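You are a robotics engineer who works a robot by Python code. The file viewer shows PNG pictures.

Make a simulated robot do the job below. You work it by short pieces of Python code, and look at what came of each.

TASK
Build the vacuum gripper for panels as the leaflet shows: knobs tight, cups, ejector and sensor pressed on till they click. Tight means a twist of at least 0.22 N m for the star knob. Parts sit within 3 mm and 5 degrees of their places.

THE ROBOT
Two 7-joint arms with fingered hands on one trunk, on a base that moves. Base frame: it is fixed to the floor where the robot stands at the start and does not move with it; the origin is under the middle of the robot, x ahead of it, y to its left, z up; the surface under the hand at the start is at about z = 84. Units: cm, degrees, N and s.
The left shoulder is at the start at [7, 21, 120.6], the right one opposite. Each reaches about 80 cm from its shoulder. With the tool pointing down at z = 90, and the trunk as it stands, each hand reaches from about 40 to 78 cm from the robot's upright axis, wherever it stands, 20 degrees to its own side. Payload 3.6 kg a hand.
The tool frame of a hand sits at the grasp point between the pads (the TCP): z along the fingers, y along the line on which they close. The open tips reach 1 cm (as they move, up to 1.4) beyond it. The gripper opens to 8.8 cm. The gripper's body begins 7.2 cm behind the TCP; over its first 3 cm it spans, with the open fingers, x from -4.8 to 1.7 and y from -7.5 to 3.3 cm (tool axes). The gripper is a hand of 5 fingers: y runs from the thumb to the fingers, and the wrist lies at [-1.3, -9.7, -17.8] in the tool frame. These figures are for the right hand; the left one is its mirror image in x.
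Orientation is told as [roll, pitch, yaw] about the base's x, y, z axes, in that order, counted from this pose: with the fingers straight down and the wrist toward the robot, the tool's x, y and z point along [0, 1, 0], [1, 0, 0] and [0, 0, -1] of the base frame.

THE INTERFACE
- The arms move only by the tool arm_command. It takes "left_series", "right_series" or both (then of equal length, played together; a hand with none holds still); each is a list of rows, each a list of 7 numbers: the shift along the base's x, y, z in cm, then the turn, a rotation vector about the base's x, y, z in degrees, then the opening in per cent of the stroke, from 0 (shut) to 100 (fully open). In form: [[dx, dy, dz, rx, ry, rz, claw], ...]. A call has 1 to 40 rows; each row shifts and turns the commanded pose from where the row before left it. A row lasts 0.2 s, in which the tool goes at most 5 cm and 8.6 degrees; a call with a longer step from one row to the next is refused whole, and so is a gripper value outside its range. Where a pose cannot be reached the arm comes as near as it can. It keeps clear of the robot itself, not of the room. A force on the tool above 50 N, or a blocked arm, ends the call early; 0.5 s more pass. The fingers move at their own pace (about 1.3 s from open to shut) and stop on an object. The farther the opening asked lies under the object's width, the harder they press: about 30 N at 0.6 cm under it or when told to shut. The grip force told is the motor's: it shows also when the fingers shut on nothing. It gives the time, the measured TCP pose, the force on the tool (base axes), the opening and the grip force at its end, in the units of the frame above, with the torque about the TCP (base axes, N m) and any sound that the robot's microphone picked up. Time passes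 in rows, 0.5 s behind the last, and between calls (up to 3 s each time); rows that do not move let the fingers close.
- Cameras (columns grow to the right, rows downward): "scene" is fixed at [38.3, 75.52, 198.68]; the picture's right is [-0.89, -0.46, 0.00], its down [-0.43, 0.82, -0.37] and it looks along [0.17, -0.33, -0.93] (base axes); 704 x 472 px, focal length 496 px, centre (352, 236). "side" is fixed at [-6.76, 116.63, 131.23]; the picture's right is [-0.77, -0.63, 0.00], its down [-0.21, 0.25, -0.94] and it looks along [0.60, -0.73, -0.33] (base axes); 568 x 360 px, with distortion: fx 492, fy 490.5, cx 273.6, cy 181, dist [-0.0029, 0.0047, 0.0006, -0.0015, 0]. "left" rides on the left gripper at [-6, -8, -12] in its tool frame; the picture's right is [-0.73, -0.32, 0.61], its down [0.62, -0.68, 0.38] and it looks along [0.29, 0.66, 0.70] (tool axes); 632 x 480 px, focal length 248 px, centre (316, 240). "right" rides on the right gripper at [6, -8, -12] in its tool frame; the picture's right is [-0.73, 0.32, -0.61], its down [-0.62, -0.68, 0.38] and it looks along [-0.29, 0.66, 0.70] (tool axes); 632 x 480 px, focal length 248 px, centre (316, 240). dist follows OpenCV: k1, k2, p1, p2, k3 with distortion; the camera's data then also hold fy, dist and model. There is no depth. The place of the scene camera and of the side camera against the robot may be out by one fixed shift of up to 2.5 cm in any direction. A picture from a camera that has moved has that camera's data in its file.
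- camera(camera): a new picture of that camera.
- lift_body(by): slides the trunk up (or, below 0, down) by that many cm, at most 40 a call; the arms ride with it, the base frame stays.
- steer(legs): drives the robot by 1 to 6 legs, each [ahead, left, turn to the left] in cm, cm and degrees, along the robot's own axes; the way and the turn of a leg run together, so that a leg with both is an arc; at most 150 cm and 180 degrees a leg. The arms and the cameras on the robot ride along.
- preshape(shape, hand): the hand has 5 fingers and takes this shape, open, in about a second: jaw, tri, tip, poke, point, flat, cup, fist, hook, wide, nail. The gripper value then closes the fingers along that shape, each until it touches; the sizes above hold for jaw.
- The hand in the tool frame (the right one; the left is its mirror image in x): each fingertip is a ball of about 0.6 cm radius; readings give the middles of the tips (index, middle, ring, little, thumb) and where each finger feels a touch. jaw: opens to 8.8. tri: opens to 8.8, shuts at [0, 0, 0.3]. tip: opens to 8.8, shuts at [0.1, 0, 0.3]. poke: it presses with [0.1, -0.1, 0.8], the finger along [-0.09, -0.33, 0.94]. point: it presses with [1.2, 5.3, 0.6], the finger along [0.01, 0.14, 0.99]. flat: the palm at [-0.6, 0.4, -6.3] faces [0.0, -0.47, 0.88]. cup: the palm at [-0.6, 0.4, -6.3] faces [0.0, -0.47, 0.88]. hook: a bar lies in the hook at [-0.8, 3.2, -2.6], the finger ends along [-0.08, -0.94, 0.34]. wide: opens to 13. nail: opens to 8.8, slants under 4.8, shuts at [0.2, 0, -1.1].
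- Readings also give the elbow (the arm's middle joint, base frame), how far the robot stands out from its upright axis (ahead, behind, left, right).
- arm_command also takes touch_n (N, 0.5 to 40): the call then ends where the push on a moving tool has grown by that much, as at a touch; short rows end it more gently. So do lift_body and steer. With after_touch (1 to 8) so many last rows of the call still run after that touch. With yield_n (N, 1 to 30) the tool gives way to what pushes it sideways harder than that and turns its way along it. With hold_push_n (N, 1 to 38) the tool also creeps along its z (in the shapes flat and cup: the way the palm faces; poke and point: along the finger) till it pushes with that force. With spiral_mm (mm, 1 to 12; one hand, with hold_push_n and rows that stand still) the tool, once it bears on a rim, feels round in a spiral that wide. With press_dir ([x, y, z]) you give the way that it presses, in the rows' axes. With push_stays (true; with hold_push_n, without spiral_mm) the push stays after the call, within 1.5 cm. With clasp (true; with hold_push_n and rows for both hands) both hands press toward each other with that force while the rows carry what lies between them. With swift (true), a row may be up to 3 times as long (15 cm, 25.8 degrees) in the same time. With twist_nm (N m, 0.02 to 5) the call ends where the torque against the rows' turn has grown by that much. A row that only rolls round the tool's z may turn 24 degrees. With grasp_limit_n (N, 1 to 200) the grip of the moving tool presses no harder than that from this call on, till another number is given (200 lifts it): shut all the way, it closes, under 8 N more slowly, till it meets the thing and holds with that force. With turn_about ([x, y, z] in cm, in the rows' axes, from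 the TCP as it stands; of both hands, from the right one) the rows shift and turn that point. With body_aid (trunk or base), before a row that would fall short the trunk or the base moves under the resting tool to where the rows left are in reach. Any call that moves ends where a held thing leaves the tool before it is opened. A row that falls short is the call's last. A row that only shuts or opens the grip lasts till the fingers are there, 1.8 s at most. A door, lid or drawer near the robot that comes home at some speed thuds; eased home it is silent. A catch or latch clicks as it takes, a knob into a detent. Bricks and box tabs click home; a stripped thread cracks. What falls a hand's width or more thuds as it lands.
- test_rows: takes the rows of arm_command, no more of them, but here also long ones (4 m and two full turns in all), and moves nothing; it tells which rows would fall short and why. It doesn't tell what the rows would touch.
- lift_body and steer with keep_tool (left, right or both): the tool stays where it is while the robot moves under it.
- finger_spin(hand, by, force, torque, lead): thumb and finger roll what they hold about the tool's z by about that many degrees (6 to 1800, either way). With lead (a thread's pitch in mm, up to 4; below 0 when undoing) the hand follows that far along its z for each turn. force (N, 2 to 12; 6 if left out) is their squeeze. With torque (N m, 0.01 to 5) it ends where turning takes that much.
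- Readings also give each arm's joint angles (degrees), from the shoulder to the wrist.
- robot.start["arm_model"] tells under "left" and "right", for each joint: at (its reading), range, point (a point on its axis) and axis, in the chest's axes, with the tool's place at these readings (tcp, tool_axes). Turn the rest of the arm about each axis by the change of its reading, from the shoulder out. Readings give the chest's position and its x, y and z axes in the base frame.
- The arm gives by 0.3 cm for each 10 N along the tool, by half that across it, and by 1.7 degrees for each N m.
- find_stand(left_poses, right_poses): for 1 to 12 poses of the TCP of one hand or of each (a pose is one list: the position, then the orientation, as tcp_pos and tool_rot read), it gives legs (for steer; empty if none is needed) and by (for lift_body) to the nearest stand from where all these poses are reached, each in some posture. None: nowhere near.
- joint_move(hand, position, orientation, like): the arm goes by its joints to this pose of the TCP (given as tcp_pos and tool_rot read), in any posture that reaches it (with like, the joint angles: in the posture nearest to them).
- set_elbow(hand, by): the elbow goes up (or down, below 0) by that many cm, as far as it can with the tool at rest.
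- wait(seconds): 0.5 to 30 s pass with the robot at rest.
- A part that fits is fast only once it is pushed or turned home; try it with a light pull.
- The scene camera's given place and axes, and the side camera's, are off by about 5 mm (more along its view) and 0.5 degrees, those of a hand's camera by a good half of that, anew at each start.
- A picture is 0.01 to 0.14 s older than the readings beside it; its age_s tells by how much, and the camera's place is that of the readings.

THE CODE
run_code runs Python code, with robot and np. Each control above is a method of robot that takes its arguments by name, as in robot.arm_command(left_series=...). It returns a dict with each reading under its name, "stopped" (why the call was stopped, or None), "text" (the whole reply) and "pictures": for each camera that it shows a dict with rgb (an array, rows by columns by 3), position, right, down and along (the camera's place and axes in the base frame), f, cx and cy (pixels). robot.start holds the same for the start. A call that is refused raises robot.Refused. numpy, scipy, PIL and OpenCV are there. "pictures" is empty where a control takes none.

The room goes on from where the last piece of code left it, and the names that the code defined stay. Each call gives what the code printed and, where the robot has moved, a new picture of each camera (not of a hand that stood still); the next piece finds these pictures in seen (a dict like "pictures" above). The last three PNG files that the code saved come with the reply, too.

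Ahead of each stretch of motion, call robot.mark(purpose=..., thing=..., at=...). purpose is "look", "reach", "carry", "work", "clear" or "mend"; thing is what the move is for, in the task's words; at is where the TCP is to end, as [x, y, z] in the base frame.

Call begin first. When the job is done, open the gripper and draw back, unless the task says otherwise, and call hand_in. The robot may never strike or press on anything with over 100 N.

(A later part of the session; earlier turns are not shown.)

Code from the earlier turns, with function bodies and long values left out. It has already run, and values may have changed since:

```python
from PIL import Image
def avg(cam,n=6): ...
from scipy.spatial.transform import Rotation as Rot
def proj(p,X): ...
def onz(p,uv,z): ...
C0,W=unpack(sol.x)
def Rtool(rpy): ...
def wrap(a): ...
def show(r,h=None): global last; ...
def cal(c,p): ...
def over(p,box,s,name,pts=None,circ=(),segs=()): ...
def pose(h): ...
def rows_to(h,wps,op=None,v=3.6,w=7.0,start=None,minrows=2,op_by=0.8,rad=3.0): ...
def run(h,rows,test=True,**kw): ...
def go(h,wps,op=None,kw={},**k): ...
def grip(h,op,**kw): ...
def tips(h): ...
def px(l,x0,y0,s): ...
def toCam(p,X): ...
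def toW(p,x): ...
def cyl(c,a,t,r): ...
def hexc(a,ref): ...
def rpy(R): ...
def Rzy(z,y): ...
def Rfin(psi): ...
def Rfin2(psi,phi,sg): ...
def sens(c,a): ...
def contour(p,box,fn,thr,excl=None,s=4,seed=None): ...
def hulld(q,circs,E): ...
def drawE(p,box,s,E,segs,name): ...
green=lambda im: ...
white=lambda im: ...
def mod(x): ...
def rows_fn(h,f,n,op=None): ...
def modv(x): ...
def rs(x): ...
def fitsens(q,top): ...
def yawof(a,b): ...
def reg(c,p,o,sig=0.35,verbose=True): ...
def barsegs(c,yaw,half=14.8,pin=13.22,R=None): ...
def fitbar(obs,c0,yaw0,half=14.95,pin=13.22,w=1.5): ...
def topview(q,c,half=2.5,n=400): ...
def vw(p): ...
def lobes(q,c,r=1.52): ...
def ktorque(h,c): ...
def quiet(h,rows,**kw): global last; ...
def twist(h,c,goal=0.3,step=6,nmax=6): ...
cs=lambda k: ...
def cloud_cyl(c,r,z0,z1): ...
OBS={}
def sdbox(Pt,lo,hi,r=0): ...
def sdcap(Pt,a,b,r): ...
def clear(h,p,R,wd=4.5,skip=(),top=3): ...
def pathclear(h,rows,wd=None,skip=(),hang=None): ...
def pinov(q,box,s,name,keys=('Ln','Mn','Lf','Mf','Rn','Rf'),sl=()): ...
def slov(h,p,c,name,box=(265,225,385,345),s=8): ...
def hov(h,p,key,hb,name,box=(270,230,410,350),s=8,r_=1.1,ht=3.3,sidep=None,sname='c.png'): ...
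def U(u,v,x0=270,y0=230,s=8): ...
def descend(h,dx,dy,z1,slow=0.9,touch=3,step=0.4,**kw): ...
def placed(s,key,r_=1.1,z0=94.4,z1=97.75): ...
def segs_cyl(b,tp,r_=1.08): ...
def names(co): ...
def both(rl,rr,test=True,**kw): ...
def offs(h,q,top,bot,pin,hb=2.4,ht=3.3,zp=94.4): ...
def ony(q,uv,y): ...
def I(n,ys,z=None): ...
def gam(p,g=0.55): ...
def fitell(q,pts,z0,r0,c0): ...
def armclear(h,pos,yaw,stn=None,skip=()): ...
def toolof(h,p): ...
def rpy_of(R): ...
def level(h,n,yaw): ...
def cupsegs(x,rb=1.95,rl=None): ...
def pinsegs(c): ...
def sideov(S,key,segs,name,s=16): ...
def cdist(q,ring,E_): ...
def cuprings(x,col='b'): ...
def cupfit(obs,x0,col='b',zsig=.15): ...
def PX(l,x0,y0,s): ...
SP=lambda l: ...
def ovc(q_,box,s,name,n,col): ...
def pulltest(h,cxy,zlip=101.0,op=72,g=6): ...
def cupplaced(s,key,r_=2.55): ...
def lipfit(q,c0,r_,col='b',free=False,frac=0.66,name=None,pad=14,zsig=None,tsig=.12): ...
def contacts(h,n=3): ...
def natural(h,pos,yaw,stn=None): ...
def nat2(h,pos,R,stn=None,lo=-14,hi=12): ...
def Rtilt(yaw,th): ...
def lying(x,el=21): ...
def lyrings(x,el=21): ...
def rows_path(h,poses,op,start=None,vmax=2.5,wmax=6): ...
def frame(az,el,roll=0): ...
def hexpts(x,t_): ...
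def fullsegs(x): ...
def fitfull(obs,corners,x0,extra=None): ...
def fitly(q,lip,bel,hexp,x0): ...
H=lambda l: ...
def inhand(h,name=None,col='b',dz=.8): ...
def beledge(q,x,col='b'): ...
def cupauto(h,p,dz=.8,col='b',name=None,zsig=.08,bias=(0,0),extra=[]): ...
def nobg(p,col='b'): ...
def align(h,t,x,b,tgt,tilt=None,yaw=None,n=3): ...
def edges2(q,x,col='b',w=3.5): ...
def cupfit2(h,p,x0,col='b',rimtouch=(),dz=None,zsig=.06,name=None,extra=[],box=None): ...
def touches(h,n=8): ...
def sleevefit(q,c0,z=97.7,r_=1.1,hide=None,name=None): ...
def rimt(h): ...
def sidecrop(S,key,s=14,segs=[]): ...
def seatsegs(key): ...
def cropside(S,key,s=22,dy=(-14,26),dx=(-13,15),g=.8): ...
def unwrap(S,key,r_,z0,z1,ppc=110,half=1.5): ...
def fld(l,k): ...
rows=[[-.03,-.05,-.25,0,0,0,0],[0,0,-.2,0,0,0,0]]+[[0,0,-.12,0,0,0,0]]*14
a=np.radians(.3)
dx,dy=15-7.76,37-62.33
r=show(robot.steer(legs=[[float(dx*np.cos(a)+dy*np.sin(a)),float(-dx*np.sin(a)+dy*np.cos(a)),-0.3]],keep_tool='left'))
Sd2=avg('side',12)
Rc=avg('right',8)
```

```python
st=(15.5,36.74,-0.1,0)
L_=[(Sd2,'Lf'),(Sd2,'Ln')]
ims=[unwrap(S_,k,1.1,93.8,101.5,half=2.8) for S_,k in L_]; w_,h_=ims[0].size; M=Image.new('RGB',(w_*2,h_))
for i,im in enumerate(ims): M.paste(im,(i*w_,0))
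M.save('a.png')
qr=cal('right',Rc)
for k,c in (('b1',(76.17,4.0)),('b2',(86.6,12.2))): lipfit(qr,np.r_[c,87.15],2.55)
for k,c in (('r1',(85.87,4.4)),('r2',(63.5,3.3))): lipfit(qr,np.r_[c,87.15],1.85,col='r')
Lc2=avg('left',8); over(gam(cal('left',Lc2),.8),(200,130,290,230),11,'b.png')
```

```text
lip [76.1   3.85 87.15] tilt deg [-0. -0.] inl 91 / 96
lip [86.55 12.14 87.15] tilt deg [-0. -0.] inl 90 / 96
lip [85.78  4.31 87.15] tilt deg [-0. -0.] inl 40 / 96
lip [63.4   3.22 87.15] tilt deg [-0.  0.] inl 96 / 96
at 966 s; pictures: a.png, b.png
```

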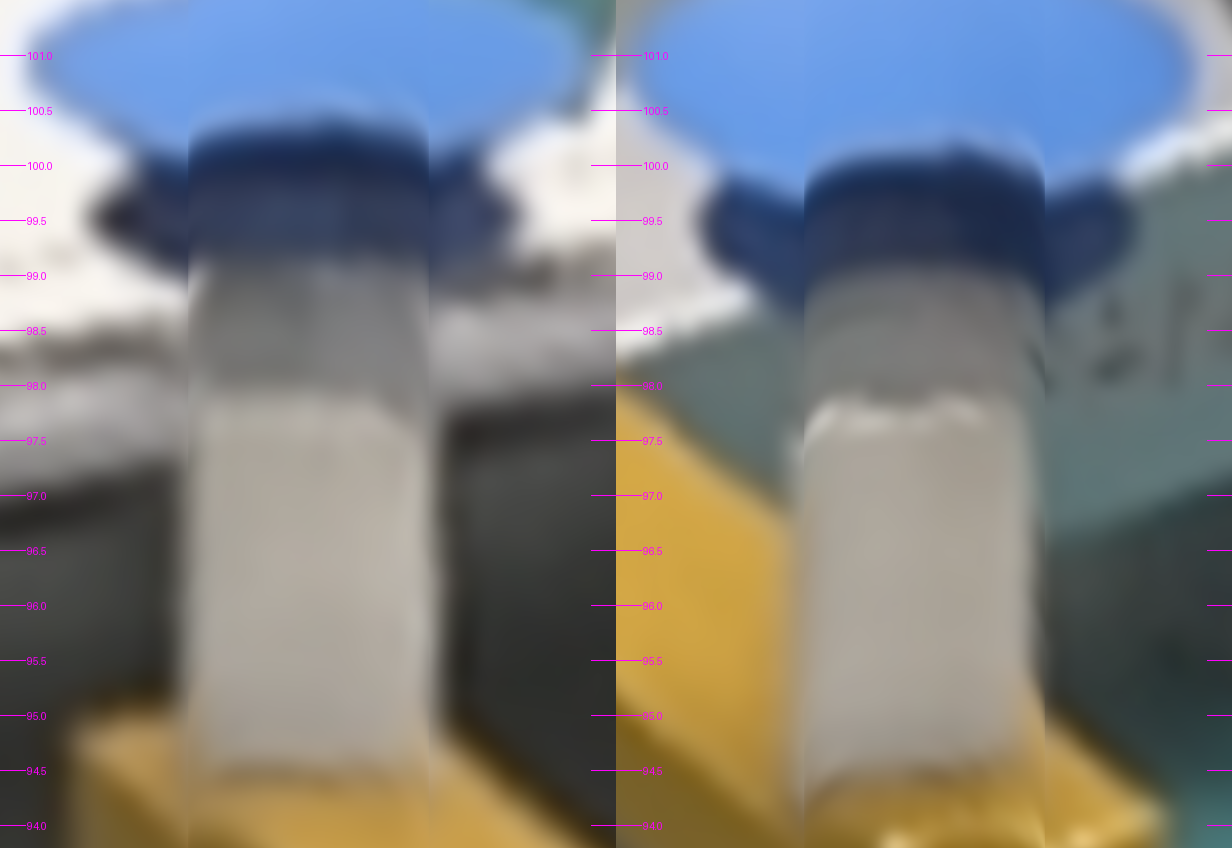

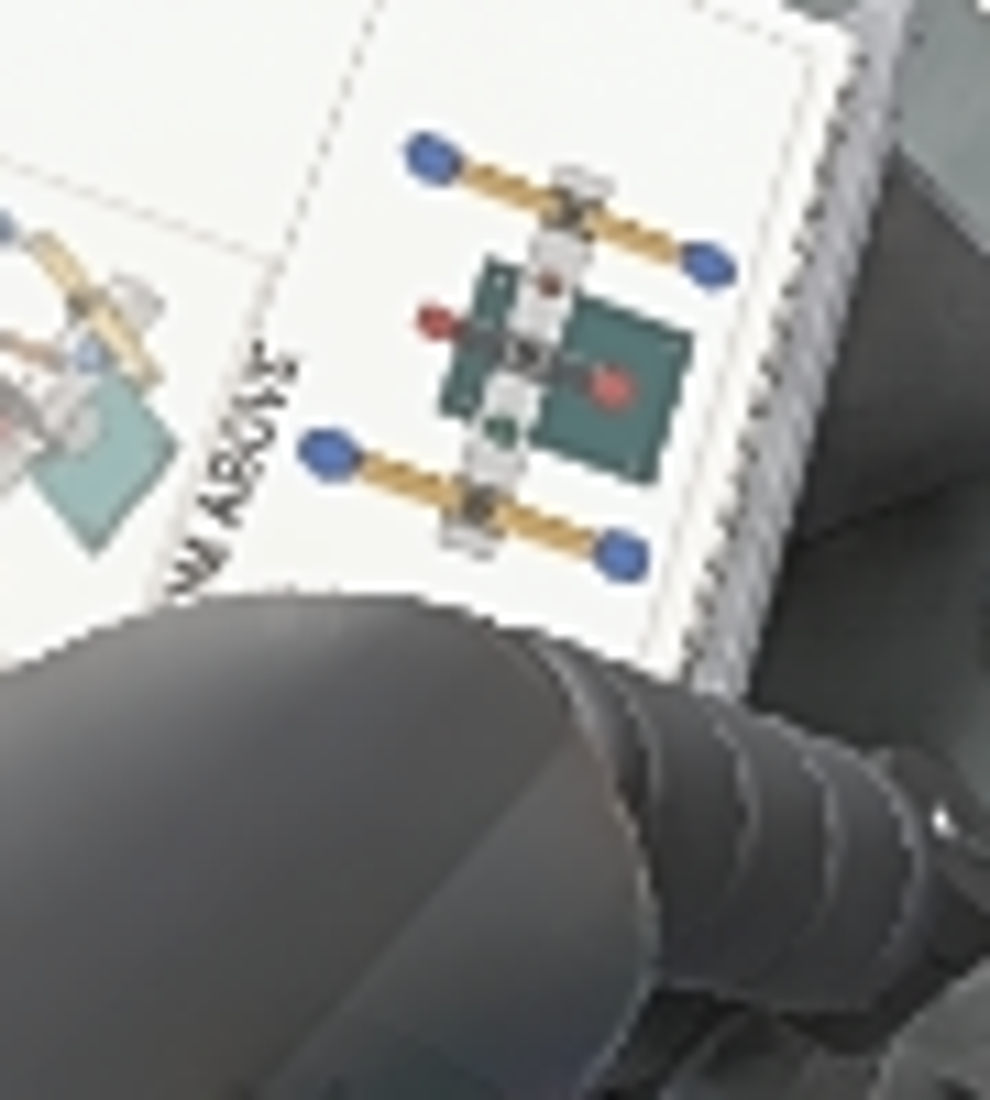

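```python
c=np.array([86.55,12.14])
rows=rows_to('right',[(83,10,97,12),(*c,89.6,8)],op=76,v=3.4,rad=4)
print(pathclear('right',rows,skip=('b2',)))
robot.mark(purpose='reach',thing='blue cup',at=[*map(float,c),85.65])
r=run('right',rows)
p=avg('right',10); t_,R_=toolof('right',p)
q,t,x,b=cupfit2('right',p,np.r_[c,87.15,0,0],dz=87.15-t_[2],zsig=.02,name='a.png'); print(t,x[:3])
```

```text
[(5.6, 'r1'), (6.8, 'b1'), (7.3, 'wall'), (11.8, 'r2')]
t 970.0 stopped: None
  right [86.61, 12.06, 89.73] [0.1, 0.1, 8.1] F [0.2, 1.2, -0.1] T [-0.01, 0.0, 0.02] w 6.96 g 0.1 q [79.6, 30.5, -96.1, 49.5, 80.1, -39.6, 17.2]
  > right joints allow a turn about the tool's z of: [60.0, -20.0]
  cup: lip in tool [0.1  0.05 2.64] tilt [-3.2  1.6] base [86.83 12.08 84.01] in tool [-0.03  0.23  5.78] n 94 0
[86.64 12.03 89.8 ] [86.66 12.16 87.16]
at 970 s; pictures: scene, right, side, a.png
```

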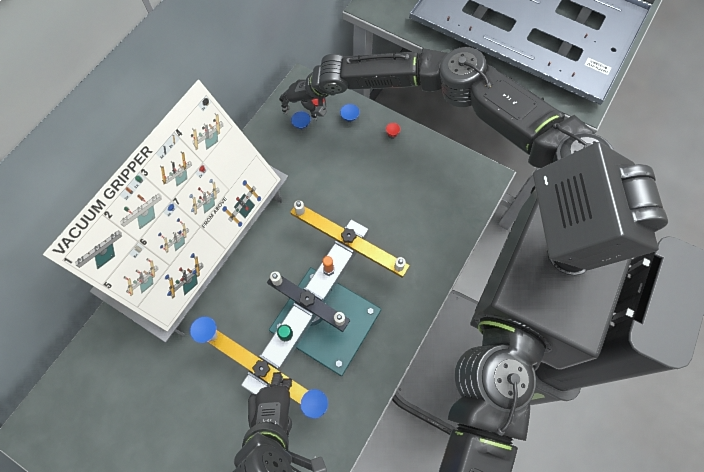

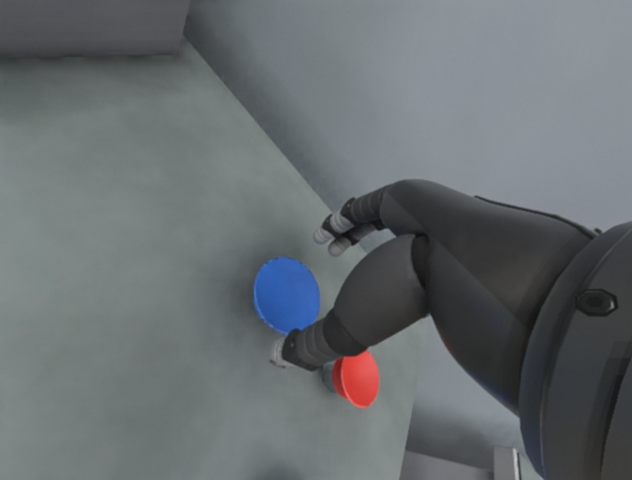

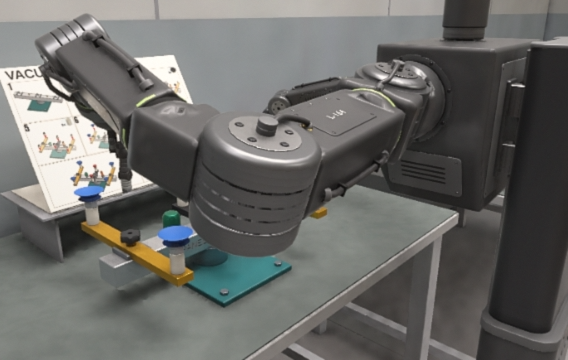

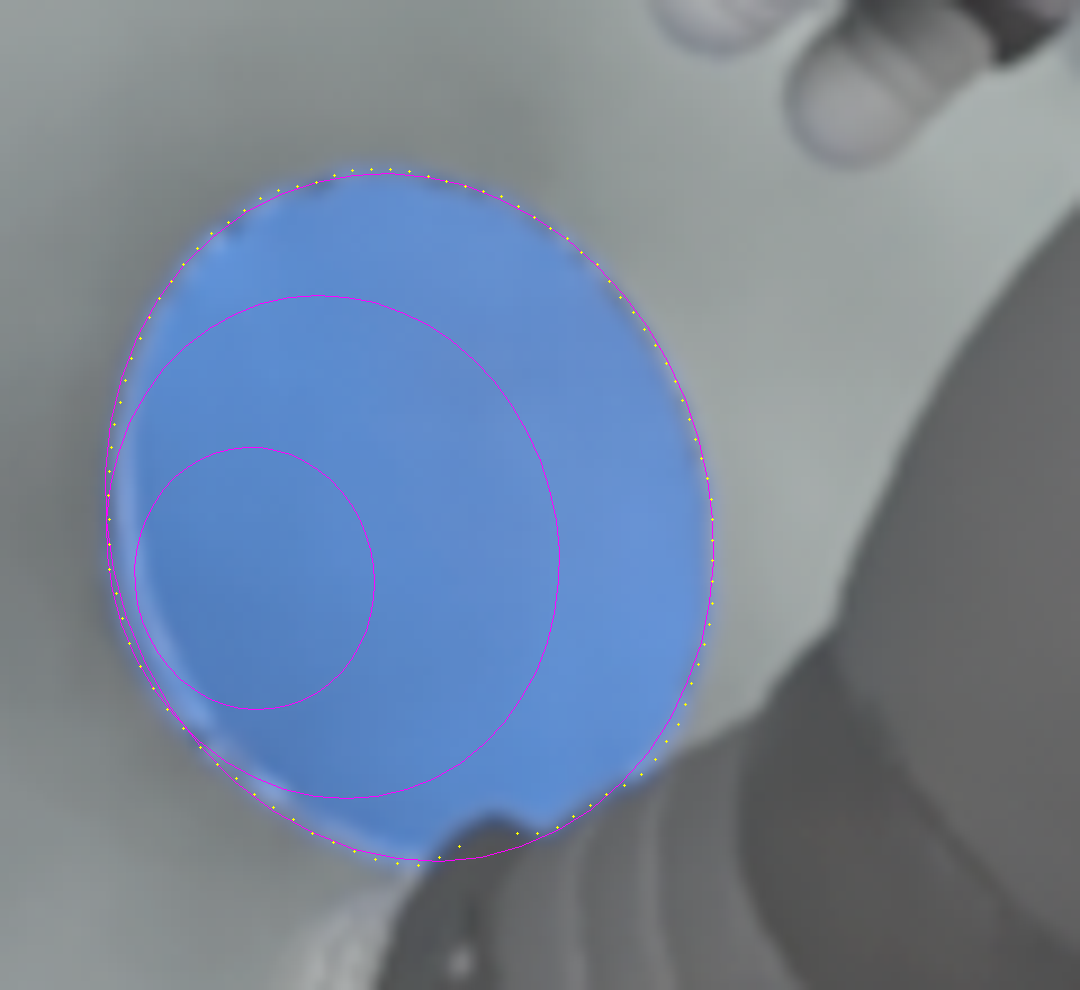

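```python
def deeprows(h,t,lip,yaw,pitch=4,lt=(.25,.15,-1.55),op=76):
    Rg=Rtool([0,pitch,yaw]); lt=np.array(lt)*([1,1,1] if h=='right' else [-1,1,1]); tg=np.array(lip)-Rg@lt
    R_=pose(h)[1]; w=Rot.from_matrix(Rg@R_.T).as_rotvec(degrees=True); d=tg-t
    fx_=[.15,.25,.25,.2,.15,0,0]; fz_=[.1,.18,.22,.2,.15,.1,.05]; fw_=[.1,.2,.25,.25,.2,0,0]
    print('  target',tg.round(2))
    return [[float(d[0]*a),float(d[1]*a),float(d[2]*c),*map(float,w*e_),op] for a,c,e_ in zip(fx_,fz_,fw_)]
r=run('right',deeprows('right',t,x[:3],8),touch_n=4)
RB0=avg('right',12); t_,R_=toolof('right',RB0)
q,t,x,b=cupfit2('right',RB0,np.r_[x[:3],0,0],dz=87.15-t_[2],zsig=.05,name='a.png'); print(t,x[:3])
```

```text
target [86.43 11.88 85.62]
t 972.3 stopped: None
  right [86.41, 11.91, 85.46] [0.1, 3.5, 7.8] F [0.1, -0.1, 0.2] T [-0.03, 0.0, 0.02] w 6.96 g 0.0 q [75.3, 24.3, -95.4, 37.2, 86.2, -39.1, 8.3]
  > right joints allow a turn about the tool's z of: [50.0, 0.0]
  cup: lip in tool [ 0.34  0.07 -1.8 ] tilt [-0.8 -0.2] base [86.59 12.3  84.18] in tool [0.32 0.32 1.34] n 65 25
[86.4  11.94 85.53] [86.54 12.29 87.33]
at 972 s; pictures: scene, right, side, a.png
```

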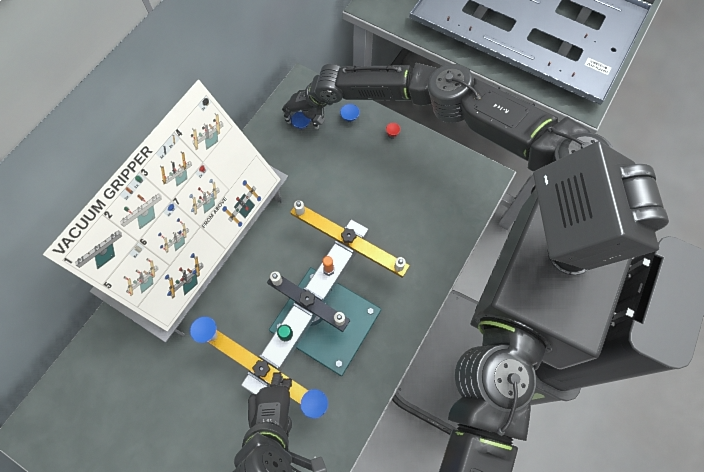

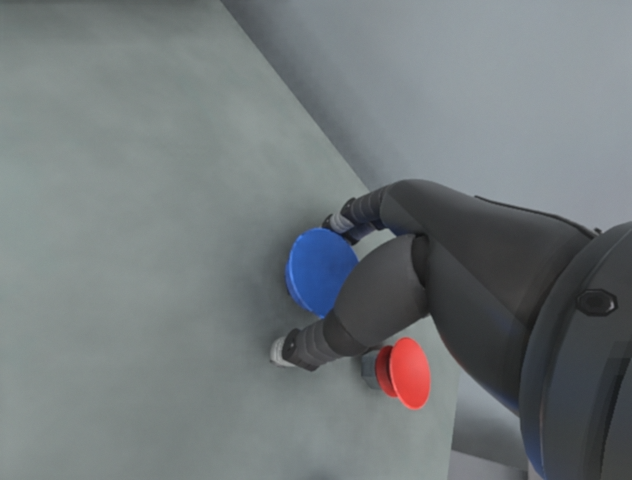

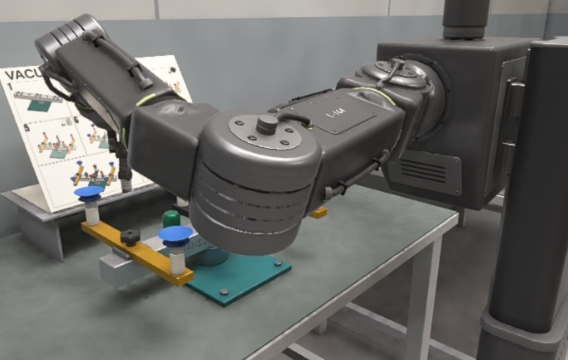

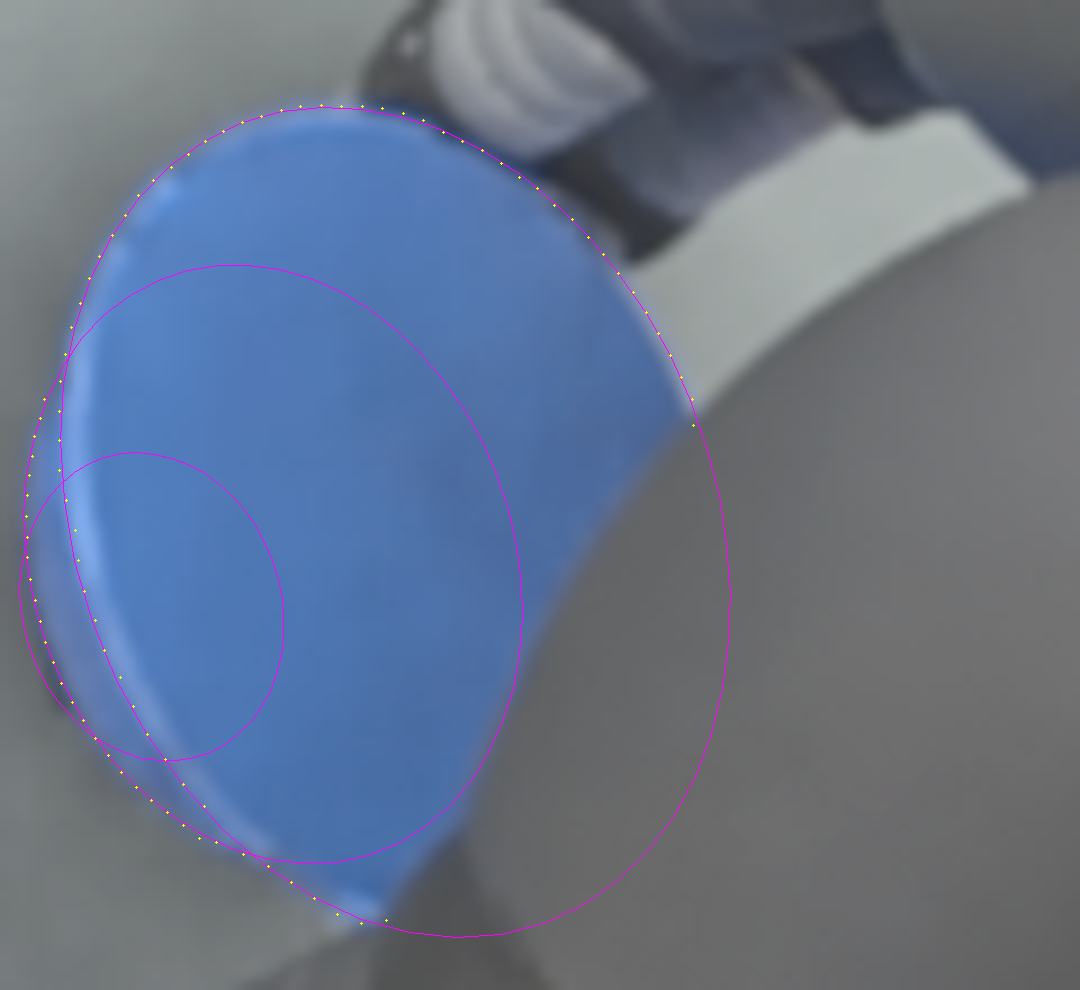

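```python
robot.mark(purpose='carry',thing='blue cup',at=[71.15,38.33,100.5])
r=run('right',[[0,0,0,0,0,0,0]]*3,test=False,grasp_limit_n=6); tips('right')
r=run('right',[[0,0,.15,0,0,0,0],[0,0,.35,0,0,0,0],[0,0,.5,0,0,0,0],[0,0,.4,0,0,0,0]],test=False); tips('right')
def cupnow(h,lt,tilt0=(0,0),col='b',name='a.png',extra=[],**k):
    p=avg(h,12); t_,R_=toolof(h,p); u=np.ravel(proj(cal(h,p),t_+R_@np.array(lt))).astype(int)
    box=(u[0]-48,u[1]-55,u[0]+72,u[1]+55) if h=='left' else (u[0]-72,u[1]-55,u[0]+48,u[1]+55)
    o=cupfit2(h,p,np.r_[t_+R_@np.array(lt),np.radians(tilt0)],col=col,rimtouch=rimt(h),name=name,extra=extra,box=box,**k); print('  t',o[1].round(2),'lip',o[2][:3].round(2)); return o
q,t,x,b=cupnow('right',[.3,.1,-1.8],(-4,0))
```

```text
t 975.2 stopped: None
  right [86.41, 11.9, 85.45] [0.1, 3.5, 7.8] F [0.2, -0.7, 0.4] T [0.02, -0.01, 0.03] w 2.78 g 6.0 q [75.2, 24.3, -95.4, 37.1, 86.2, -39.0, 8.3]
  > right joints allow a turn about the tool's z of: [50.0, 0.0]
  tips [[0.67, 1.94, 0.32], [-0.67, 1.15, 0.27], [-2.1, -0.64, -5.2], [-2.99, -0.72, -5.73], [-0.01, -2.44, 0.19]] [('right_touch', [[0.66, 2.51, -2.07], [-0.5, 0.99, 0.1], None, None, [0.19, -2.48, -1.56]])]
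t 976.5 stopped: None
  right [86.38, 11.87, 86.8] [0.0, 3.5, 7.8] F [0.2, -0.1, -0.8] T [-0.02, 0.02, 0.01] w 2.77 g 6.1 q [76.8, 25.8, -95.6, 40.3, 85.0, -40.4, 10.5]
  > right joints allow a turn about the tool's z of: [50.0, -10.0]
  tips [[0.67, 1.94, 0.32], [-0.67, 1.15, 0.27], [-2.14, -0.42, -5.46], [-3.05, -0.43, -5.81], [0.04, -2.39, 0.19]] [('right_touch', [[0.71, 2.49, -1.97], [-0.4, 0.9, 0.75], None, None, [0.11, -2.38, -1.59]])]
  cup: lip in tool [ 0.31 -0.05 -1.83] tilt [-0.3 -5.3] base [86.54 12.55 85.61] in tool [0.58 0.21 1.29] n 51 29
  t [86.5  11.96 86.92] lip [86.53 12.26 88.75]
at 976 s; pictures: scene, right, side, a.png
```

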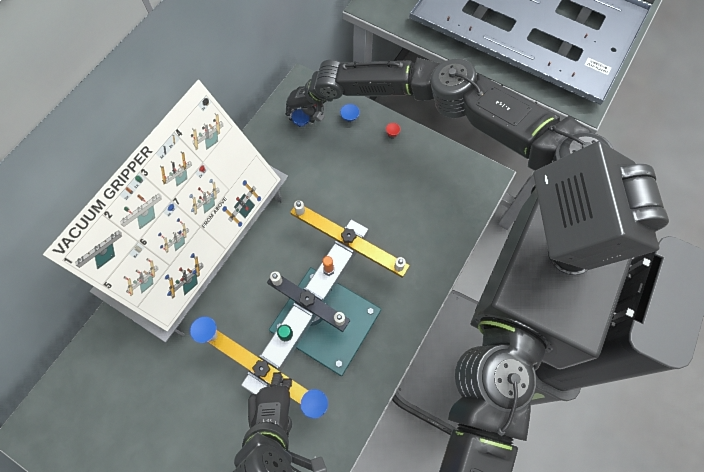

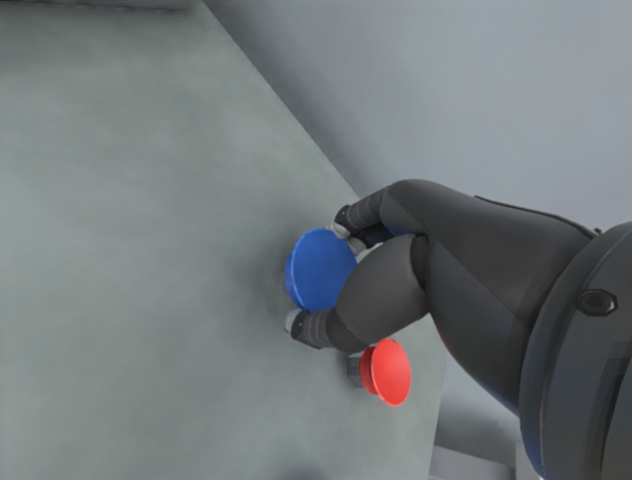

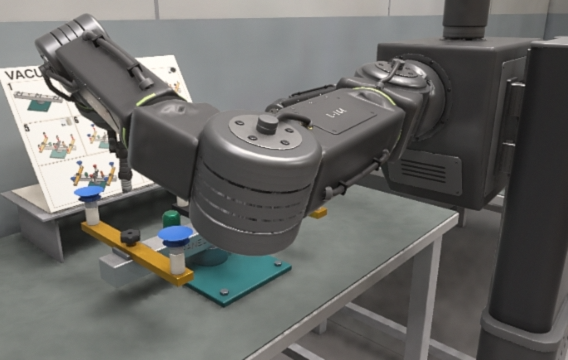

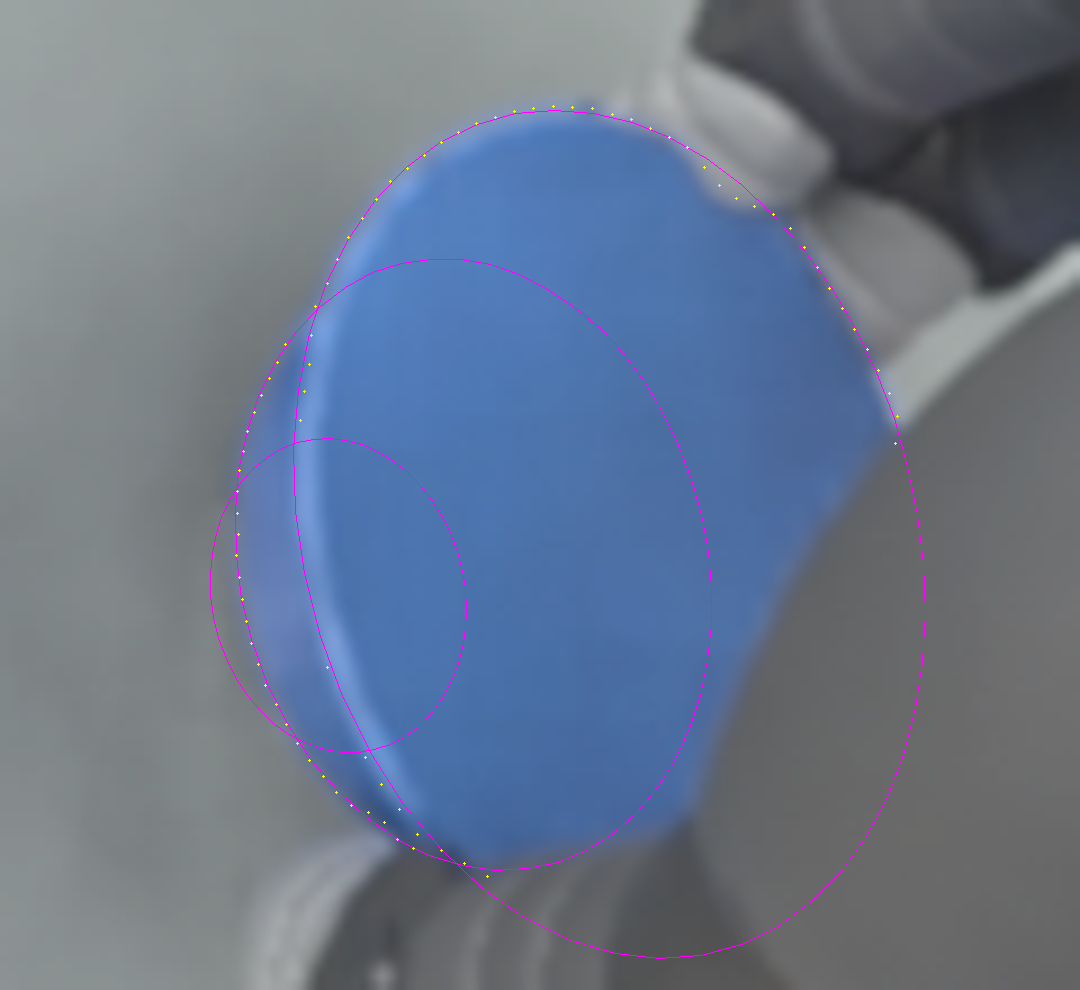

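```python
def carryrows(h,t,x,b,key,yaw,via,zb=99.2,bias=(0,0),v=3.0):
    e=level(h,[x[3]-np.radians(bias[0]),x[4]-np.radians(bias[1]),1],yaw); Rg=Rtool(e); bt=pose(h)[1].T@(b-t)
    tg=np.r_[W[key][:2],zb]-Rg@bt; y0=rpy_of(pose(h)[1])[2]; print('  e',e.round(1),'tg',tg.round(2),nat2(h,tg,Rg))
    wps=[(*p_,np.array([e[0]*min(1,f*1.5),rpy_of(pose(h)[1])[1]*(1-min(1,f*1.5))+e[1]*min(1,f*1.5),y0+(yaw-y0)*f])) for p_,f in via]+[(tg[0],tg[1],tg[2]+3.2,e),(*tg,e)]
    return rows_to(h,wps,v=v,w=5.5,rad=4)
rows=carryrows('right',t,x,b,'Rf',60,[((85,13.5,96),.12),((73,25,104),.6)],bias=(-.8,-.2))
print(len(rows),pathclear('right',rows,wd=4.5,hang=(1.5,1.3),skip=('b2',)))
r=run('right',rows); tips('right'); OBS.pop('b2',None)
q,t,x,b=cupnow('right',[.3,0,-1.8],extra=pinsegs(W['Rf']))
```

```text
e [-5.1  3.7 60. ] tg [ 71.49  37.99 100.55] (37, array([ 101.,   21., -108.,   87.,   93.,  -43.,    5.]), array([ 51.,   7., 125.]))
18 [(-0.3, 'held-Rf'), (2.0, 'Rf'), (3.8, 'r1'), (3.9, 'held-barR')]
t 980.5 stopped: None
  right [71.43, 38.17, 100.74] [-5.2, 3.9, 60.0] F [0.5, 0.1, -0.8] T [0.04, 0.0, 0.02] w 2.73 g 6.0 q [93.2, 23.8, -96.3, 88.0, 85.2, -52.3, 4.8]
  > right joints allow a turn about the tool's z of: [120.0, -60.0]
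  tips [[0.67, 1.94, 0.32], [-0.75, 1.03, 0.34], [-2.14, -0.42, -5.46], [-3.05, -0.43, -5.81], [0.1, -2.25, 0.27]] [('right_touch', [[0.58, 2.51, -1.96], [-0.54, 1.17, 0.44], None, None, [0.1, -2.42, -1.59]])]
  cup: lip in tool [ 0.3   0.05 -1.8 ] tilt [ 0.5 -1.5] base [71.17 38.64 99.2 ] in tool [0.64 0.32 1.32] n 57 30
  t [ 71.51  38.18 100.59] lip [ 71.19  38.56 102.35]
at 981 s; pictures: scene, right, side, a.png
```

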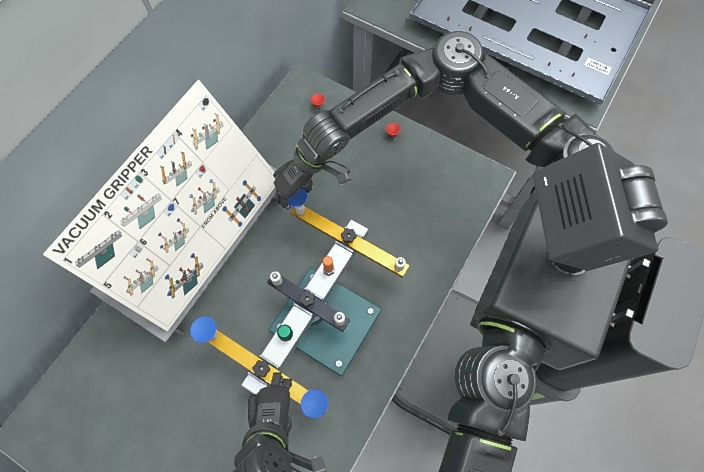

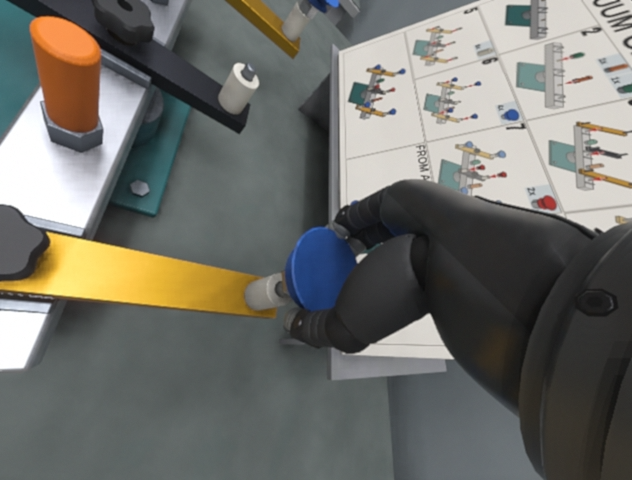

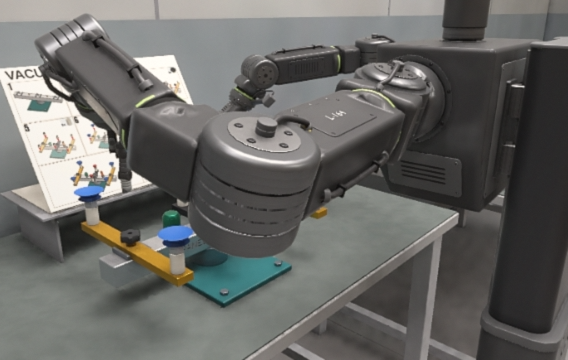

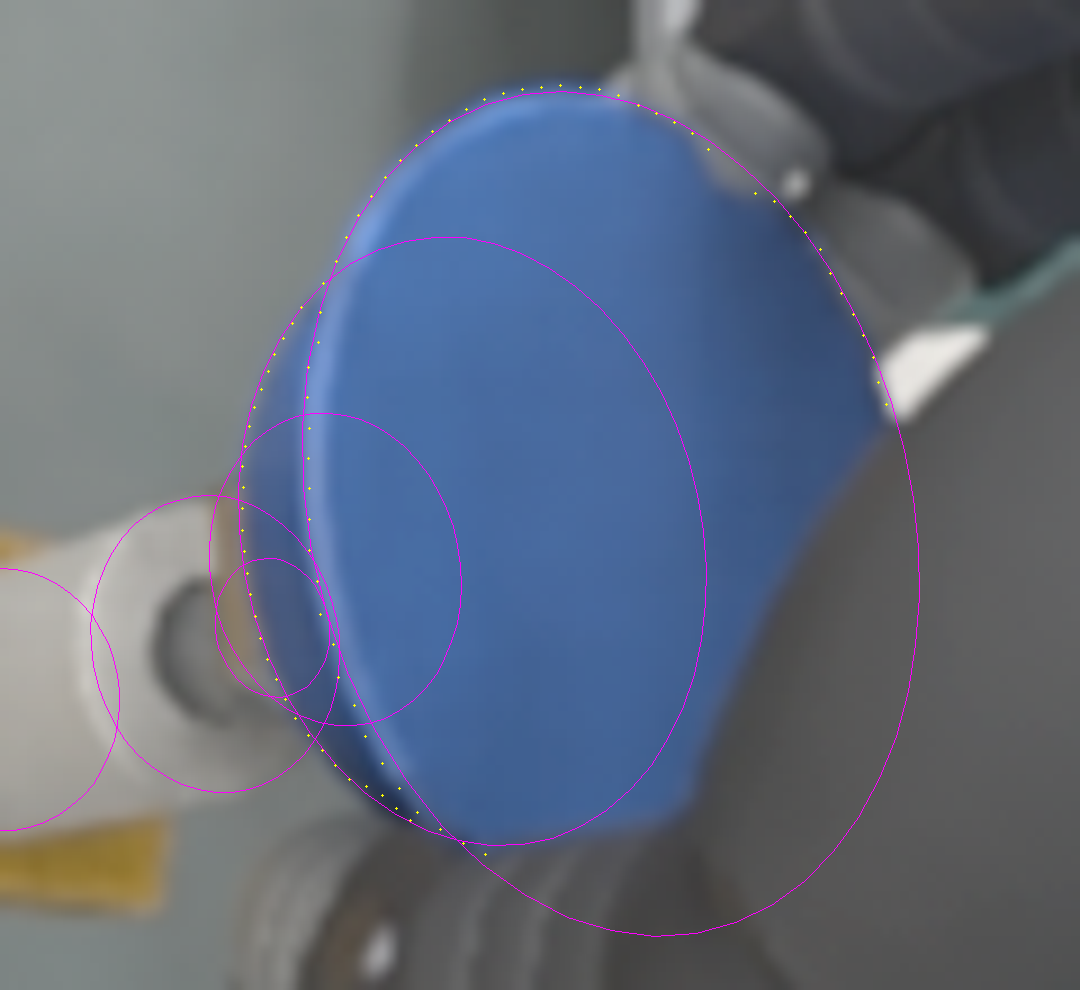

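```python
def handzoom(q,c,name,segs,h,s=16):
    u=np.ravel(proj(q,np.r_[c[:2],97.0])).astype(int); over(gam(q,.7),(u[0]-32,u[1]-30,u[0]+32,u[1]+30),s,name,segs=segs)
handzoom(q,W['Rf'],'a.png',pinsegs(W['Rf'])+[cuprings(x)[2]],'right')
Lq=cal('left',avg('left',16)); u=np.ravel(proj(Lq,np.r_[W['Rf'][:2],98.5])).astype(int); print(u)
over(gam(Lq,.7),(u[0]-24,u[1]-24,u[0]+24,u[1]+24),20,'b.png',segs=pinsegs(W['Rf'])[:2]+cuprings(x)[::2])
```

```text
[290 123]
at 981 s; pictures: a.png, b.png
```

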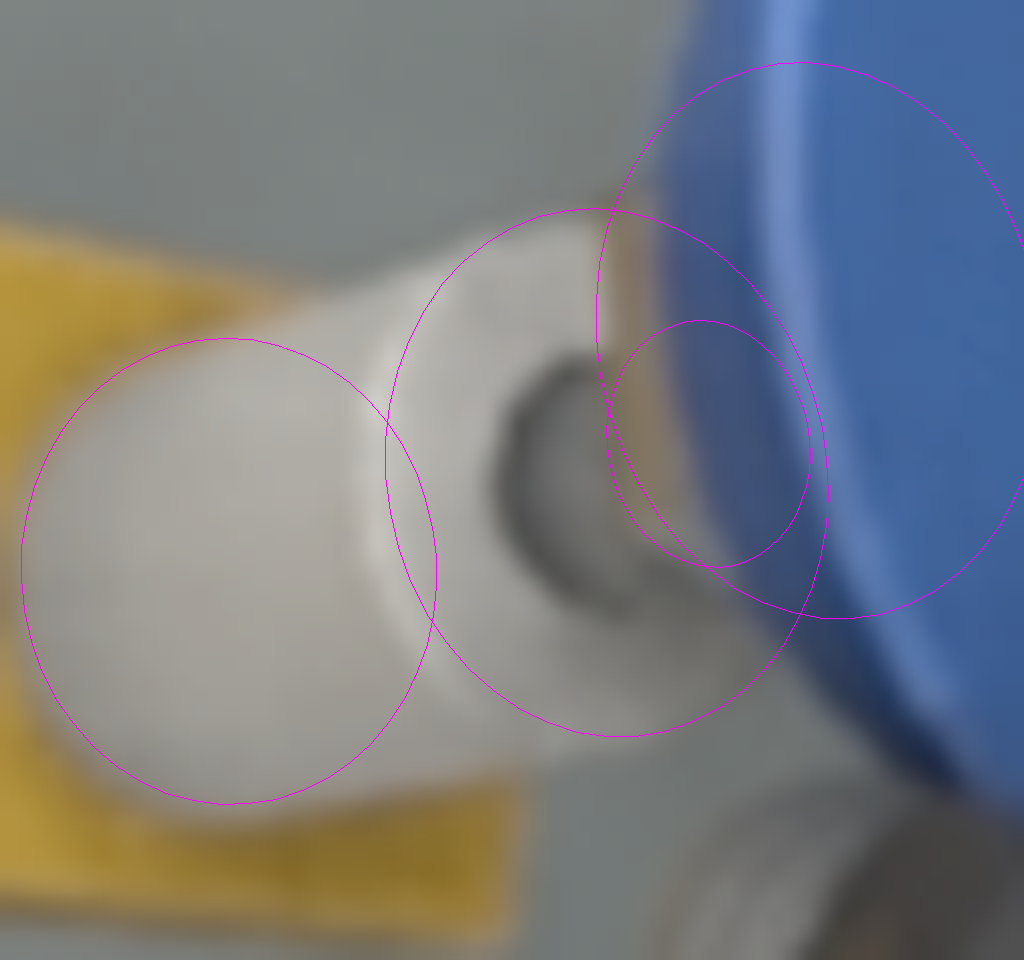

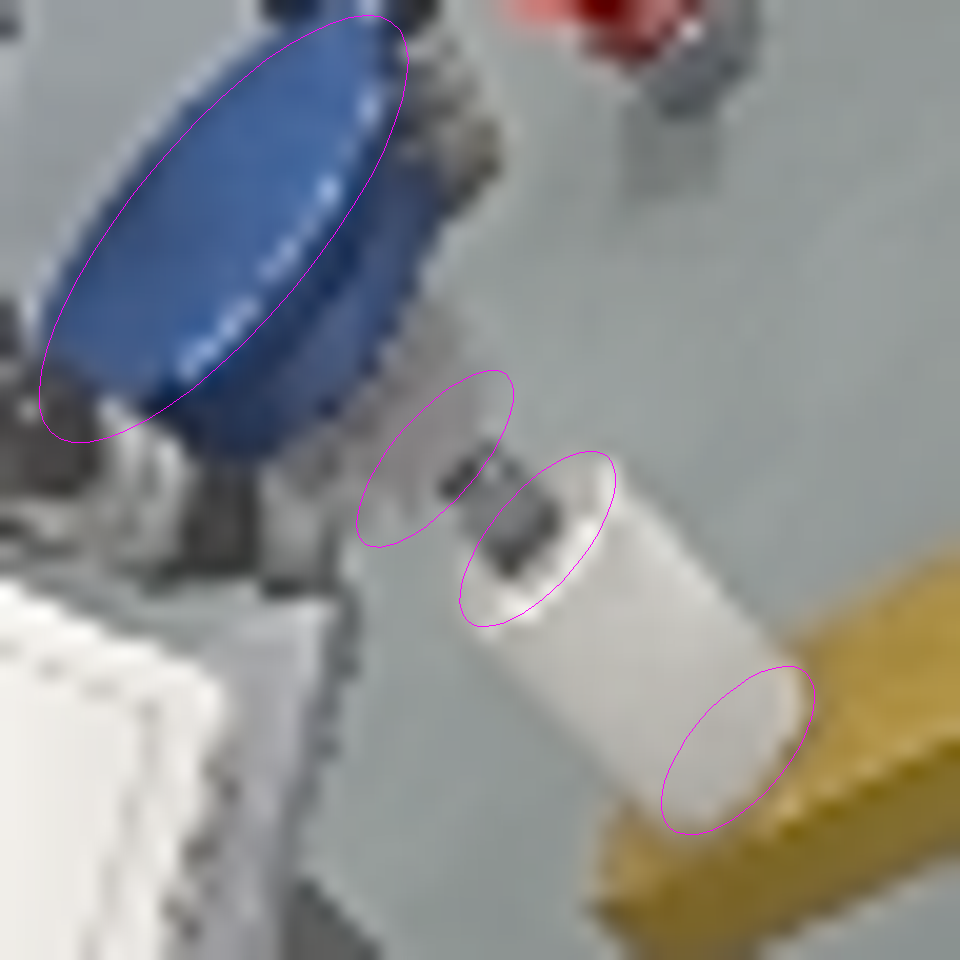

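```python
u0=np.ravel(proj(q,np.r_[W['Rf'][:2],97.7])); pin=onz(q,u0+np.array([-20,17])/16,97.65); print(pin)
u0=np.ravel(proj(q,np.r_[W['Rf'][:2],94.4])); print(onz(q,u0+np.array([-10,17])/16,94.35))
rows=align('right',t,x,b,np.r_[pin[:2],98.75],tilt=(1.0,-1.0),n=3)
r=run('right',rows,touch_n=4); tips('right')
q,t,x,b=cupnow('right',[.3,0,-1.8],name=None)
def twoviews(key,q,x,b,h='right'):
    handzoom(q,W[key],'a.png',pinsegs(b)[:2]+[cuprings(x)[2],cyl(np.r_[b[:2],97.7],[0,0,1],0,.52)],h)
    Lq=cal('left',avg('left',16)); u=np.ravel(proj(Lq,np.r_[W[key][:2],98.5])).astype(int)
    over(gam(Lq,.7),(u[0]-24,u[1]-24,u[0]+24,u[1]+24),20,'b.png',segs=[np.array([np.r_[W[key][:2],94.4],np.r_[W[key][:2],103]])]+pinsegs(W[key])[:2]); return Lq
Lq=twoviews('Rf',q,x,b)
```

```text
[71.09 38.26 97.65]
[71.13 38.25 94.35]
  shift [-0.11 -0.35 -0.43] turn [-1. -1.  0.]
t 981.6 stopped: None
  right [71.22, 37.72, 100.25] [-6.3, 4.3, 59.8] F [-0.2, 0.1, -0.7] T [-0.02, 0.0, 0.0] w 2.68 g 6.3 q [93.2, 24.2, -97.0, 89.0, 83.5, -52.3, 5.8]
  > right joints allow a turn about the tool's z of: [120.0, -60.0]
  tips [[0.67, 1.94, 0.32], [-0.75, 1.03, 0.34], [-2.14, -0.42, -5.46], [-3.05, -0.43, -5.81], [-0.01, -2.25, 0.18]] [('right_touch', [[0.79, 2.53, -2.03], [-0.46, 1.03, 0.94], None, None, [0.15, -2.49, -1.54]])]
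  cup: lip in tool [ 0.25  0.07 -1.79] tilt [ 0.4 -0.8] base [71.11 38.34 98.89] in tool [0.63 0.34 1.33] n 54 31
  t [ 71.42  37.89 100.29] lip [ 71.14  38.29 102.03]
at 982 s; pictures: scene, right, side, a.png, b.png
```

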